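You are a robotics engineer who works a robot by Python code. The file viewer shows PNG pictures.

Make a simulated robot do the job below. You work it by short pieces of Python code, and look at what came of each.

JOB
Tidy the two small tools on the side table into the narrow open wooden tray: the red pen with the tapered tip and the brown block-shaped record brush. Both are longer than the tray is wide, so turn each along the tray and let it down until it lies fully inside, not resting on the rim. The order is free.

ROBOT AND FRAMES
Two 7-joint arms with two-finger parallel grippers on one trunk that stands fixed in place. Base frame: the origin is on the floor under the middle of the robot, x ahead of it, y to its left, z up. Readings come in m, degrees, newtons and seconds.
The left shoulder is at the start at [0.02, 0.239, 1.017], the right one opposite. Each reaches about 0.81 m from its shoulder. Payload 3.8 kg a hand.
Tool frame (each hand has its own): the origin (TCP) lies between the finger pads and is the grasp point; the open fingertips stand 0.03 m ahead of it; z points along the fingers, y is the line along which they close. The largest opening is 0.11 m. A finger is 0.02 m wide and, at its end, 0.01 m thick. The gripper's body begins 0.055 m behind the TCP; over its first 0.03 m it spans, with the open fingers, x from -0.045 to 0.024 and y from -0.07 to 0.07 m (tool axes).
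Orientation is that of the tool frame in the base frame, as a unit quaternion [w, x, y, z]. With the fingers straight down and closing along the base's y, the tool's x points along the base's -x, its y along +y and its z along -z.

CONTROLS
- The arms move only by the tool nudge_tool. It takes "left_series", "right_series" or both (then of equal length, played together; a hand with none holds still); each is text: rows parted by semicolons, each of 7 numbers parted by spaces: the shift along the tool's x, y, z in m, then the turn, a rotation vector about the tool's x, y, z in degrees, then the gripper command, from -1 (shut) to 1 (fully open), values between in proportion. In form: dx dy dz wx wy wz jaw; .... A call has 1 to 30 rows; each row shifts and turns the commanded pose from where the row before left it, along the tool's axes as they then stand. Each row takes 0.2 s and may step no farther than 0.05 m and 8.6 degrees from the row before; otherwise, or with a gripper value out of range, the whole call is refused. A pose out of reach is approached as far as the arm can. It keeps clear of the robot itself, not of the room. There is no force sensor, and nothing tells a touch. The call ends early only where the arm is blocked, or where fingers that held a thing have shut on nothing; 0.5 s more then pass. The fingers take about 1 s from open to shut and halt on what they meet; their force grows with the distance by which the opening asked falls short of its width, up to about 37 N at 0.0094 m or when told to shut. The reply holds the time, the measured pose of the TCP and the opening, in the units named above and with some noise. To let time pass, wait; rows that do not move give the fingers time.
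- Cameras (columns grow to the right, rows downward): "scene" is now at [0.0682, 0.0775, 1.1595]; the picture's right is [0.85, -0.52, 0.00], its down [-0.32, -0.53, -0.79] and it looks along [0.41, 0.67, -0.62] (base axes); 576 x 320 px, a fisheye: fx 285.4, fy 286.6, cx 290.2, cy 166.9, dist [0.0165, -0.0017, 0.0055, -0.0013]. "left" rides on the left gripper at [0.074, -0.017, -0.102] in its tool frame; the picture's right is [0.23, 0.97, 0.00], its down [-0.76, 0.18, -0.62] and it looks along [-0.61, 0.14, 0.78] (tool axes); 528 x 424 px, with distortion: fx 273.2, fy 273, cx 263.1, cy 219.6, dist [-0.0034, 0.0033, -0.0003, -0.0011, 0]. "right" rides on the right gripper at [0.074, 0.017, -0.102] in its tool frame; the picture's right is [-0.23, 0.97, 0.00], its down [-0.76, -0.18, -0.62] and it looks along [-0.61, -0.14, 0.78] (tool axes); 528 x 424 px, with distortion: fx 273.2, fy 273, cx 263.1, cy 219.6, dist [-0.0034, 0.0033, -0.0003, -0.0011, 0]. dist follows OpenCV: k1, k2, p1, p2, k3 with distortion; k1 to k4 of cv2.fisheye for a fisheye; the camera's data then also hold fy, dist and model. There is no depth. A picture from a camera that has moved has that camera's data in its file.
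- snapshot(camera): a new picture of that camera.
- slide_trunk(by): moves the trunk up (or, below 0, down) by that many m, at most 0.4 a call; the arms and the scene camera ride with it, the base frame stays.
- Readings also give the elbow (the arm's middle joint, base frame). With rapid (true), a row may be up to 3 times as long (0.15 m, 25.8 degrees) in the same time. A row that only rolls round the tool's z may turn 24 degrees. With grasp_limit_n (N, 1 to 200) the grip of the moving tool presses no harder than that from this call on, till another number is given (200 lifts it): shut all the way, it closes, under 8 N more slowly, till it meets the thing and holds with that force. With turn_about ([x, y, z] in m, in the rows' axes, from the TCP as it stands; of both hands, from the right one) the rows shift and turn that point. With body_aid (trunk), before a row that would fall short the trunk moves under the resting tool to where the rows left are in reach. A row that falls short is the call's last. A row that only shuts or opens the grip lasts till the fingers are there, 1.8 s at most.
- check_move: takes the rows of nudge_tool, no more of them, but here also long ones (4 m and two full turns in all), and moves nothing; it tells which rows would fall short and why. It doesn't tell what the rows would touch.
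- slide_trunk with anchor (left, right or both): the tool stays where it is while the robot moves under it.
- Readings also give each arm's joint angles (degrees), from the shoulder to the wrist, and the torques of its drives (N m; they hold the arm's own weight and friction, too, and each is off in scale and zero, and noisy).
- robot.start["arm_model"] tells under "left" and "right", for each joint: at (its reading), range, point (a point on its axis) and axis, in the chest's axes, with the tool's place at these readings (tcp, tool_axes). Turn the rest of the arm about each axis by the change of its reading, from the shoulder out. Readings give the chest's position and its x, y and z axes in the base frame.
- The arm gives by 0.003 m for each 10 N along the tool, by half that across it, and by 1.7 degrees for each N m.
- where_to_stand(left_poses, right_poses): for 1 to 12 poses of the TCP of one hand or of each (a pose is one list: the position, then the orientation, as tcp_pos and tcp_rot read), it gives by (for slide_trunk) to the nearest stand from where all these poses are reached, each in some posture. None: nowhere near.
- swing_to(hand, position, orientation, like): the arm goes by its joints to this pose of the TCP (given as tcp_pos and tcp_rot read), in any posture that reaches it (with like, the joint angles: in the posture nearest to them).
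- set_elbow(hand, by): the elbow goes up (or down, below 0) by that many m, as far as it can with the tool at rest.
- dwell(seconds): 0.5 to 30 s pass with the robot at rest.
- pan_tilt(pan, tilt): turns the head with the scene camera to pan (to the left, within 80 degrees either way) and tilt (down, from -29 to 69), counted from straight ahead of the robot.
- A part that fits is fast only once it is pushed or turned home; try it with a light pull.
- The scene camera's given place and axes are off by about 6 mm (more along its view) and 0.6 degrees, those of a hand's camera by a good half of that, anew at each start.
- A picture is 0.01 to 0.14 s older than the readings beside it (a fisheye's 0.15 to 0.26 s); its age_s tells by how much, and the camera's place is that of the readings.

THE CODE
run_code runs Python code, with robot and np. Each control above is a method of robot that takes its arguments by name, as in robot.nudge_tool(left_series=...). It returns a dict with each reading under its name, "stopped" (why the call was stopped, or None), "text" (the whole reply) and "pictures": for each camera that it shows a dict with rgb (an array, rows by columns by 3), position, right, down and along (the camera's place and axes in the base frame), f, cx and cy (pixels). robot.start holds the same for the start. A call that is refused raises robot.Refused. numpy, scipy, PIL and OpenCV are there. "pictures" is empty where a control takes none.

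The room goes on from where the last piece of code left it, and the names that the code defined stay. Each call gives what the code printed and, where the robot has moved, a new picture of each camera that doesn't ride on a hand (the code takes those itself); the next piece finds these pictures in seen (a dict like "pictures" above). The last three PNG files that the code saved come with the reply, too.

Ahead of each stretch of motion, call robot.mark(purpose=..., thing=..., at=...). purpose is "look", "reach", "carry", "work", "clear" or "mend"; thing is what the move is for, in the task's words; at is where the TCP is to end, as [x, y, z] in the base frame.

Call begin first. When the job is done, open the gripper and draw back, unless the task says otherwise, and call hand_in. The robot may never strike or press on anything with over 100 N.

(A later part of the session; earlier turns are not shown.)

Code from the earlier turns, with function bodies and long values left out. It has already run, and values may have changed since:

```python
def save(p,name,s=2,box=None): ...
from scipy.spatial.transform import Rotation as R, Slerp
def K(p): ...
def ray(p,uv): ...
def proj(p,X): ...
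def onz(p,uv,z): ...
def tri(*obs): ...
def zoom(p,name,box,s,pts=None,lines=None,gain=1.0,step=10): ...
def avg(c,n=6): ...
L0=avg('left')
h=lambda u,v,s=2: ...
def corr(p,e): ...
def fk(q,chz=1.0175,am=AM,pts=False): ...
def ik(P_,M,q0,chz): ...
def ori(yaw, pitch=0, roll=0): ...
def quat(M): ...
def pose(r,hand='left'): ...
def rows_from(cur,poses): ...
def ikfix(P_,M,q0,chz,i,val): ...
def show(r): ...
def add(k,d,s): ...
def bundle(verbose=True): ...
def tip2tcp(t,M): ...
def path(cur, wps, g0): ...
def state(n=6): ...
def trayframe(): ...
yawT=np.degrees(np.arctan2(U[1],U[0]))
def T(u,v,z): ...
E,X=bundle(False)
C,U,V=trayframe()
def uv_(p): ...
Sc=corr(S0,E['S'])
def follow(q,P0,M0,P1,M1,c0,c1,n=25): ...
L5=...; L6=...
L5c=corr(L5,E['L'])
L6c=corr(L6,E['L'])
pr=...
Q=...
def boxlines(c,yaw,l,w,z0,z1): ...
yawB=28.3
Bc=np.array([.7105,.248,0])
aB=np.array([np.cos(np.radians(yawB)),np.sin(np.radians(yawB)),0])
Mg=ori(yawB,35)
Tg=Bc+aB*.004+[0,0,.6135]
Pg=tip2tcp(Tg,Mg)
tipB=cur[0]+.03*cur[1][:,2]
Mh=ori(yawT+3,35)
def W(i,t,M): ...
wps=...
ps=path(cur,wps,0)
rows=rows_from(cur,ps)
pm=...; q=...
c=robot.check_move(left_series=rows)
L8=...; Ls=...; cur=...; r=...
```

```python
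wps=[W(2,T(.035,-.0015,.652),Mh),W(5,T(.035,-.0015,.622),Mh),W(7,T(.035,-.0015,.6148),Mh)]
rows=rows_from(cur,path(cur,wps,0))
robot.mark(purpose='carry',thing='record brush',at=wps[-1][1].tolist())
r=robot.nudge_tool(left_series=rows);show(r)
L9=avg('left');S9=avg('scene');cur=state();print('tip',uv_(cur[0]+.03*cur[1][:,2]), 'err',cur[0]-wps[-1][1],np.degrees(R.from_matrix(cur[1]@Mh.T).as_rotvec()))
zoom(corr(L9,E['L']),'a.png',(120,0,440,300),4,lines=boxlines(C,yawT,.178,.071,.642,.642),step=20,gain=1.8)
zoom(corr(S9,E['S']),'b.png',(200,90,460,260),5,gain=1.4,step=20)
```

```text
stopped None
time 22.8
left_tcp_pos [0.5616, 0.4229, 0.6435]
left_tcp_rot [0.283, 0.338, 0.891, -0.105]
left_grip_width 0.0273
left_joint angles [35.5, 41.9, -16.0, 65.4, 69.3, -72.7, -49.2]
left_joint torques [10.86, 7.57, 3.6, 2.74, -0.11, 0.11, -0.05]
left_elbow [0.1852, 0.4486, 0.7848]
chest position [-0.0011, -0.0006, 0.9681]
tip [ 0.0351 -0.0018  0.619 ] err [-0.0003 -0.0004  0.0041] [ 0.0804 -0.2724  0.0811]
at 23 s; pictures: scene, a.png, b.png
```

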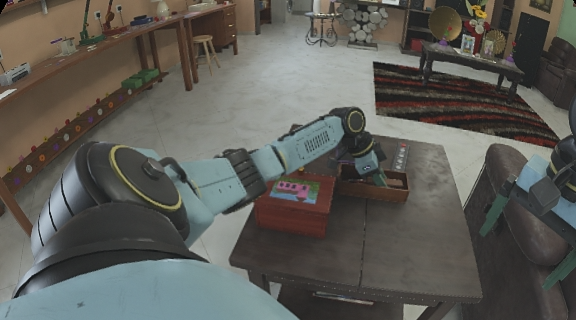

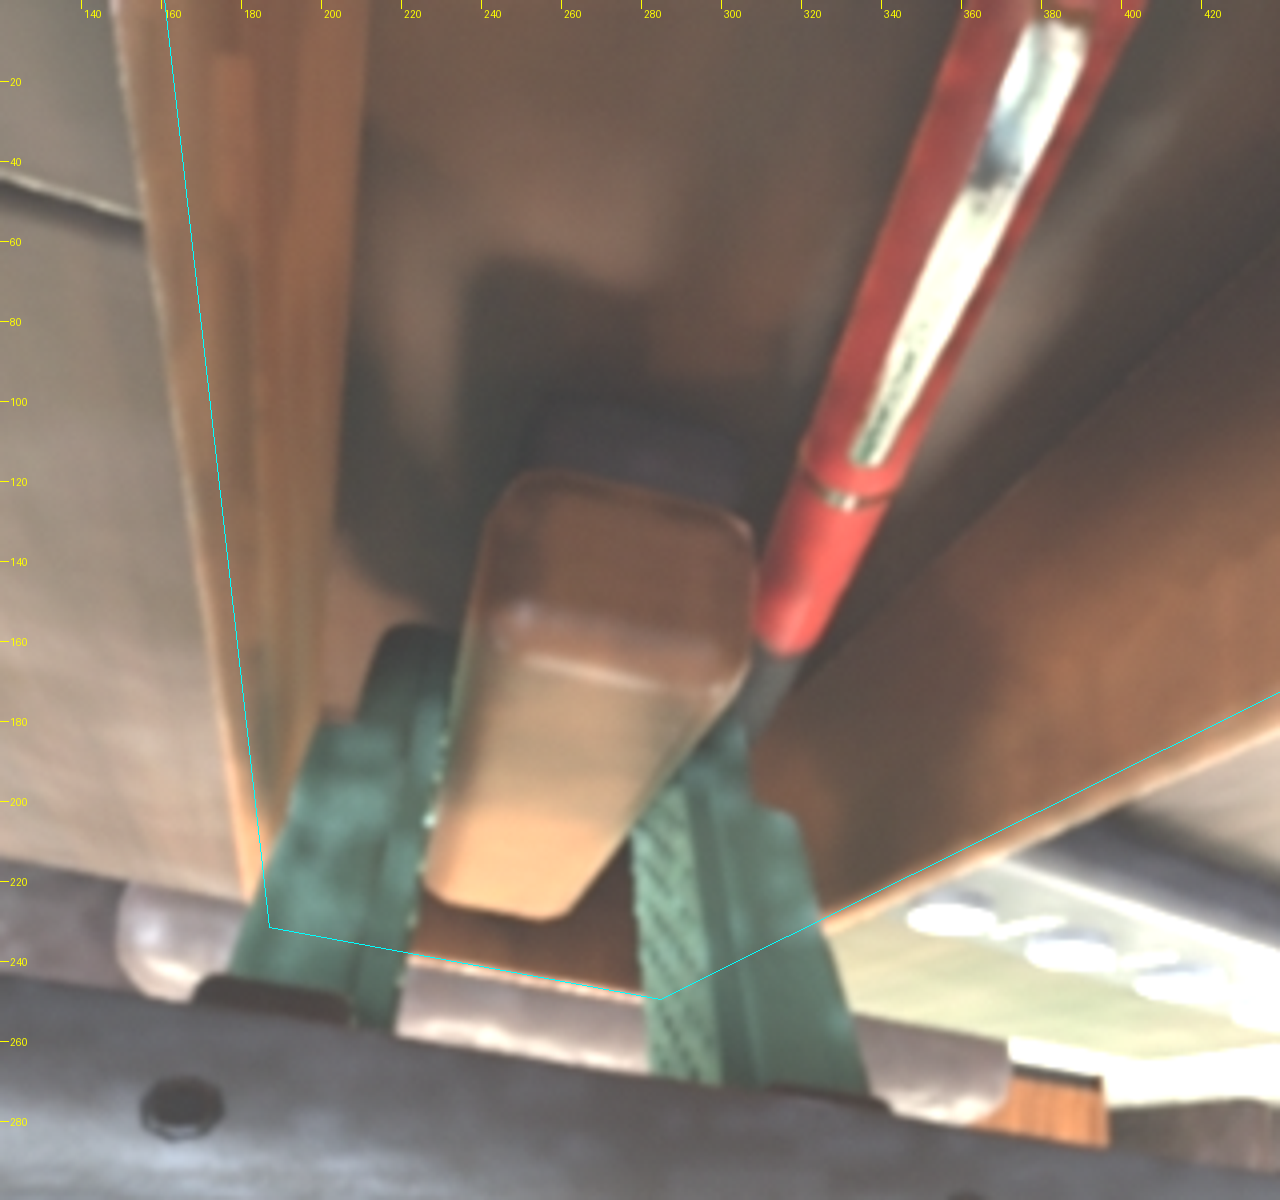

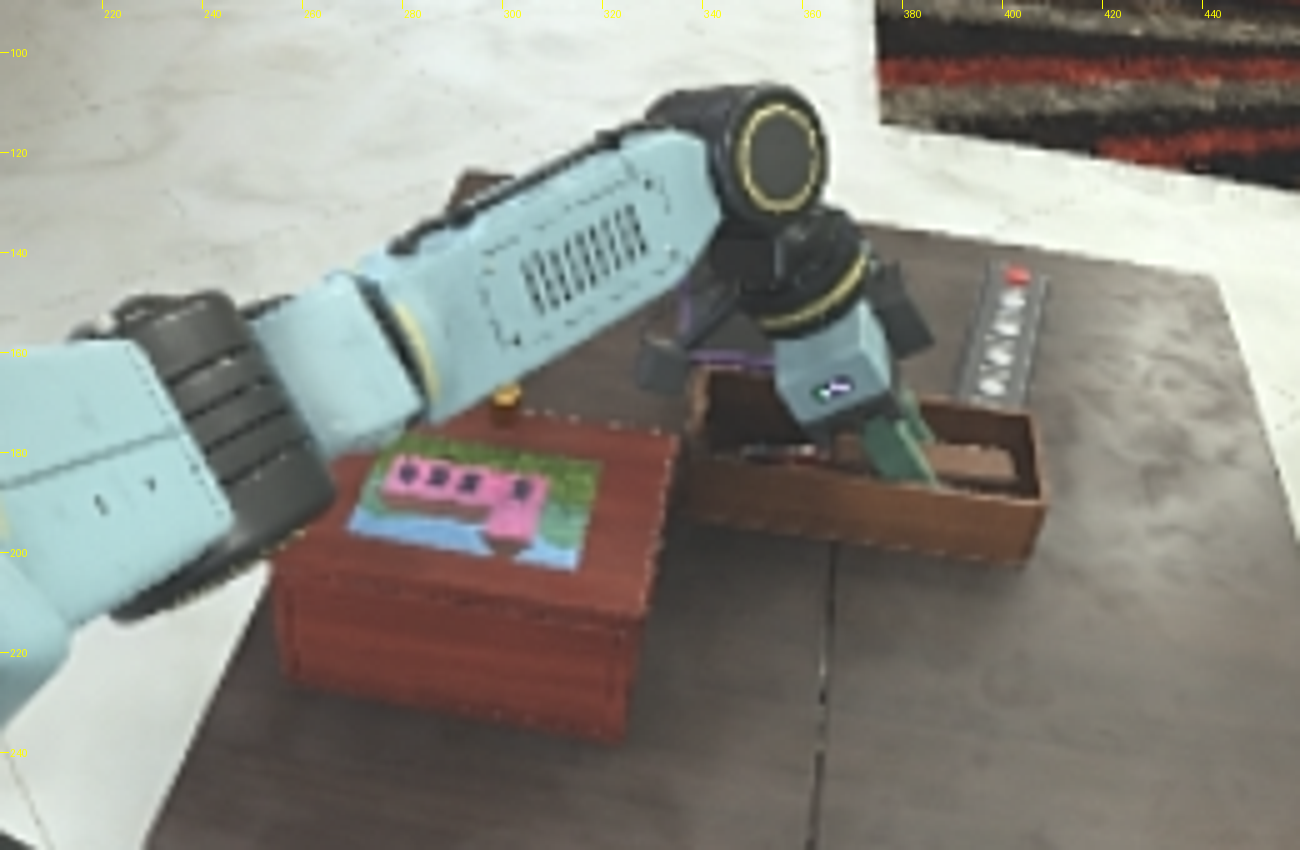

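```python
print('ring',tri((corr(L8,E['L']),(344.3,26)),(corr(L9,E['L']),(331,123))))
p0,M0=cur
Me=ori(yawT+5,12)
Pe=T(-.03,-.02,.83)
wps=[(2,p0+[0,0,.022]-.004*U,M0,.032),(4,p0+[0,0,.062]-.012*U,M0,.032),(5,p0+[0,0,.09]-.018*U,ori(yawT+3,31),.032),(9,Pe,Me,.11)]
rows=rows_from(cur,[(p0,M0,.032)]+path(cur,wps,0))
c=robot.check_move(left_series=rows);print(c['text'])
if 'every row is in reach' in c['text']:
    robot.mark(purpose='clear',thing='record brush',at=Pe.tolist())
    r=robot.nudge_tool(left_series=rows);show(r)
    LA=avg('left');SA=avg('scene')
    zoom(corr(LA,E['L']),'a.png',(120,0,440,260),4,pts=[X[k] for k in ['tnr','tnl','tfr','tfl','btn','bfr']],step=20,gain=1.4)
    zoom(corr(SA,E['S']),'b.png',(220,110,480,270),5,gain=1.4,step=20,pts=[X[k] for k in ['tnr','tnl','tfr','tfl','btn','bfr','bnl','knob']])
```

```text
ring (array([0.5498, 0.461 , 0.6113]), [0.0002, 0.0002])
every row is in reach
stopped None
time 25.5
left_tcp_pos [0.5171, 0.4445, 0.8263]
left_tcp_rot [0.094, 0.334, 0.937, -0.036]
left_grip_width 0.1093
left_joint angles [60.8, 51.2, -30.4, 76.2, 67.4, -108.3, -28.7]
left_joint torques [14.09, 5.37, 6.05, 2.75, 0.11, 0.18, -0.02]
left_elbow [0.2204, 0.4807, 0.8842]
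chest position [-0.0, -0.0003, 0.9661]
at 26 s; pictures: scene, a.png, b.png
```

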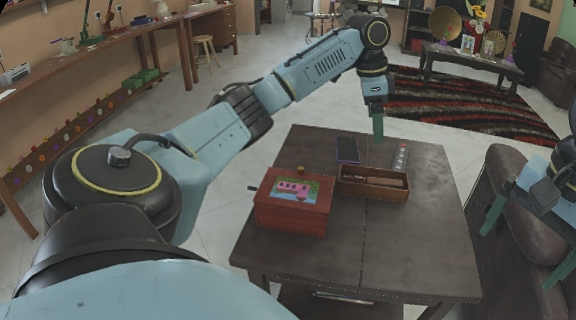

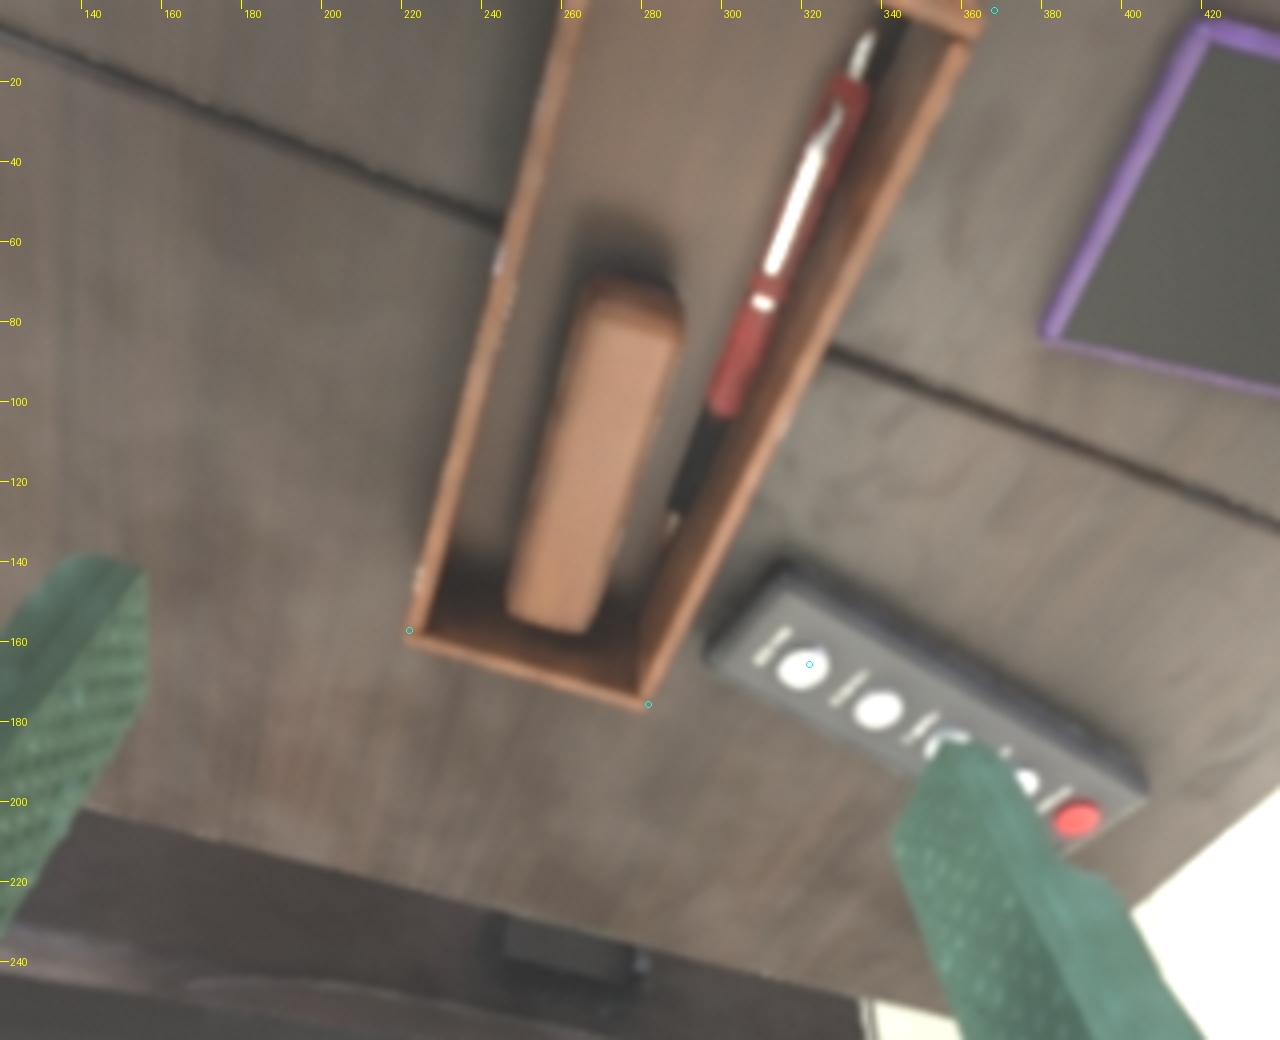

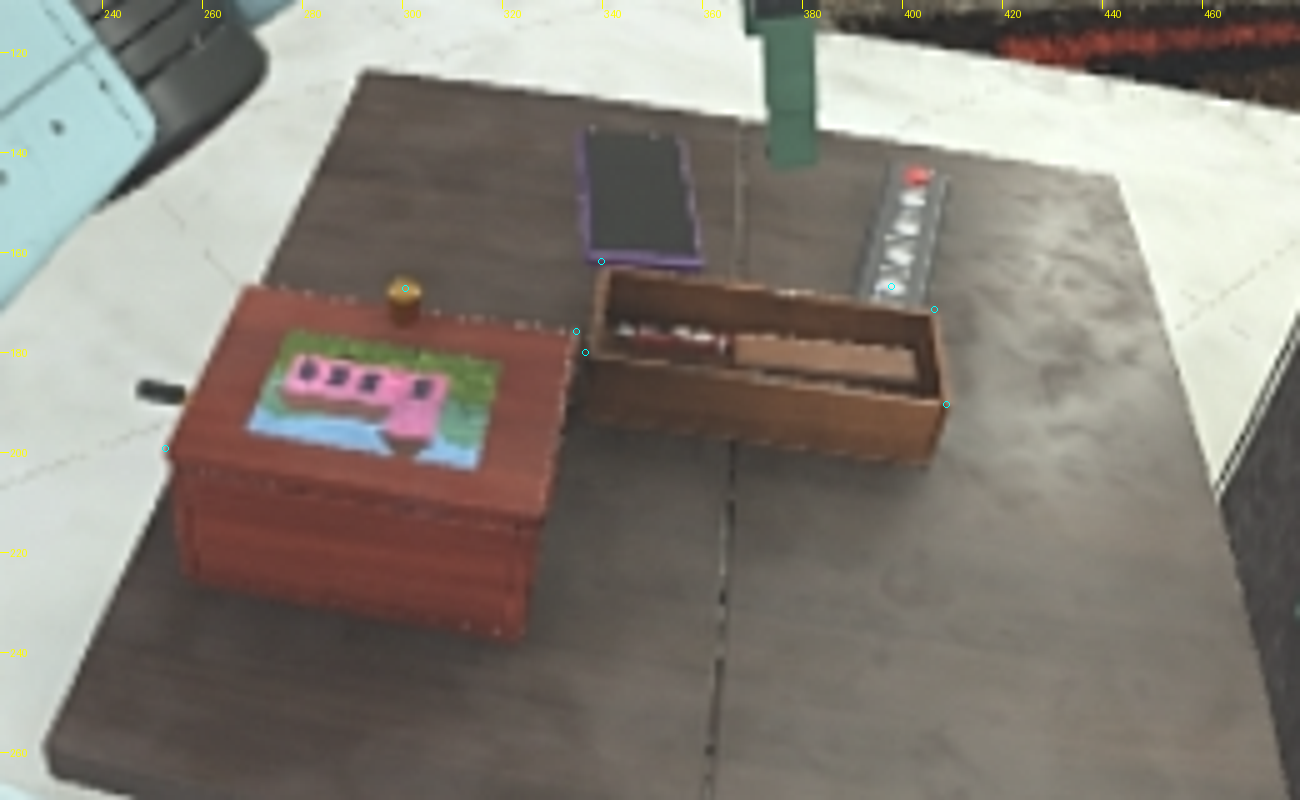

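```python
LAc=corr(LA,E['L']);SAc=corr(SA,E['S'])
print('tray far-left now',uv_(onz(LAc,(365.5,7),C[2])),uv_(onz(SAc,(339.5,162.8),C[2])),'was',uv_(X['tfl']))
print('tray near-right now',uv_(onz(LAc,(220.5,161),C[2])),'was',uv_(X['tnr']))
print('tray far-right now',uv_(onz(LAc,(281.5,178),C[2])),'was',uv_(X['tfr']))
print('brush top',uv_(tri((LAc,(288,87)),(SAc,(366.8,176.6)))[0]),uv_(tri((LAc,(265.5,157.5)),(SAc,(402,179.7)))[0]))
print('pen ring',uv_(tri((LAc,(310.3,75)),(SAc,(363.8,178.3)))[0]))
LB=avg('left');print('still',np.abs(LB['rgb']-LA['rgb']).mean())
```

```text
tray far-left now [-0.0901  0.0388  0.6413] [-0.094   0.0348  0.6413] was [-0.0934  0.0392  0.6413]
tray near-right now [ 0.0995 -0.04    0.6413] was [ 0.0933 -0.0394  0.6411]
tray far-right now [0.0981 0.0403 0.6413] was [0.0944 0.0394 0.6414]
brush top [-0.0129  0.0049  0.6332] [0.0815 0.0123 0.6319]
pen ring [-0.0193  0.0275  0.6066]
still 0.4469002128200242
at 26 s; pictures: none, as the robot has not moved
```

Request:
hand_in()

```text
Handed in.
```

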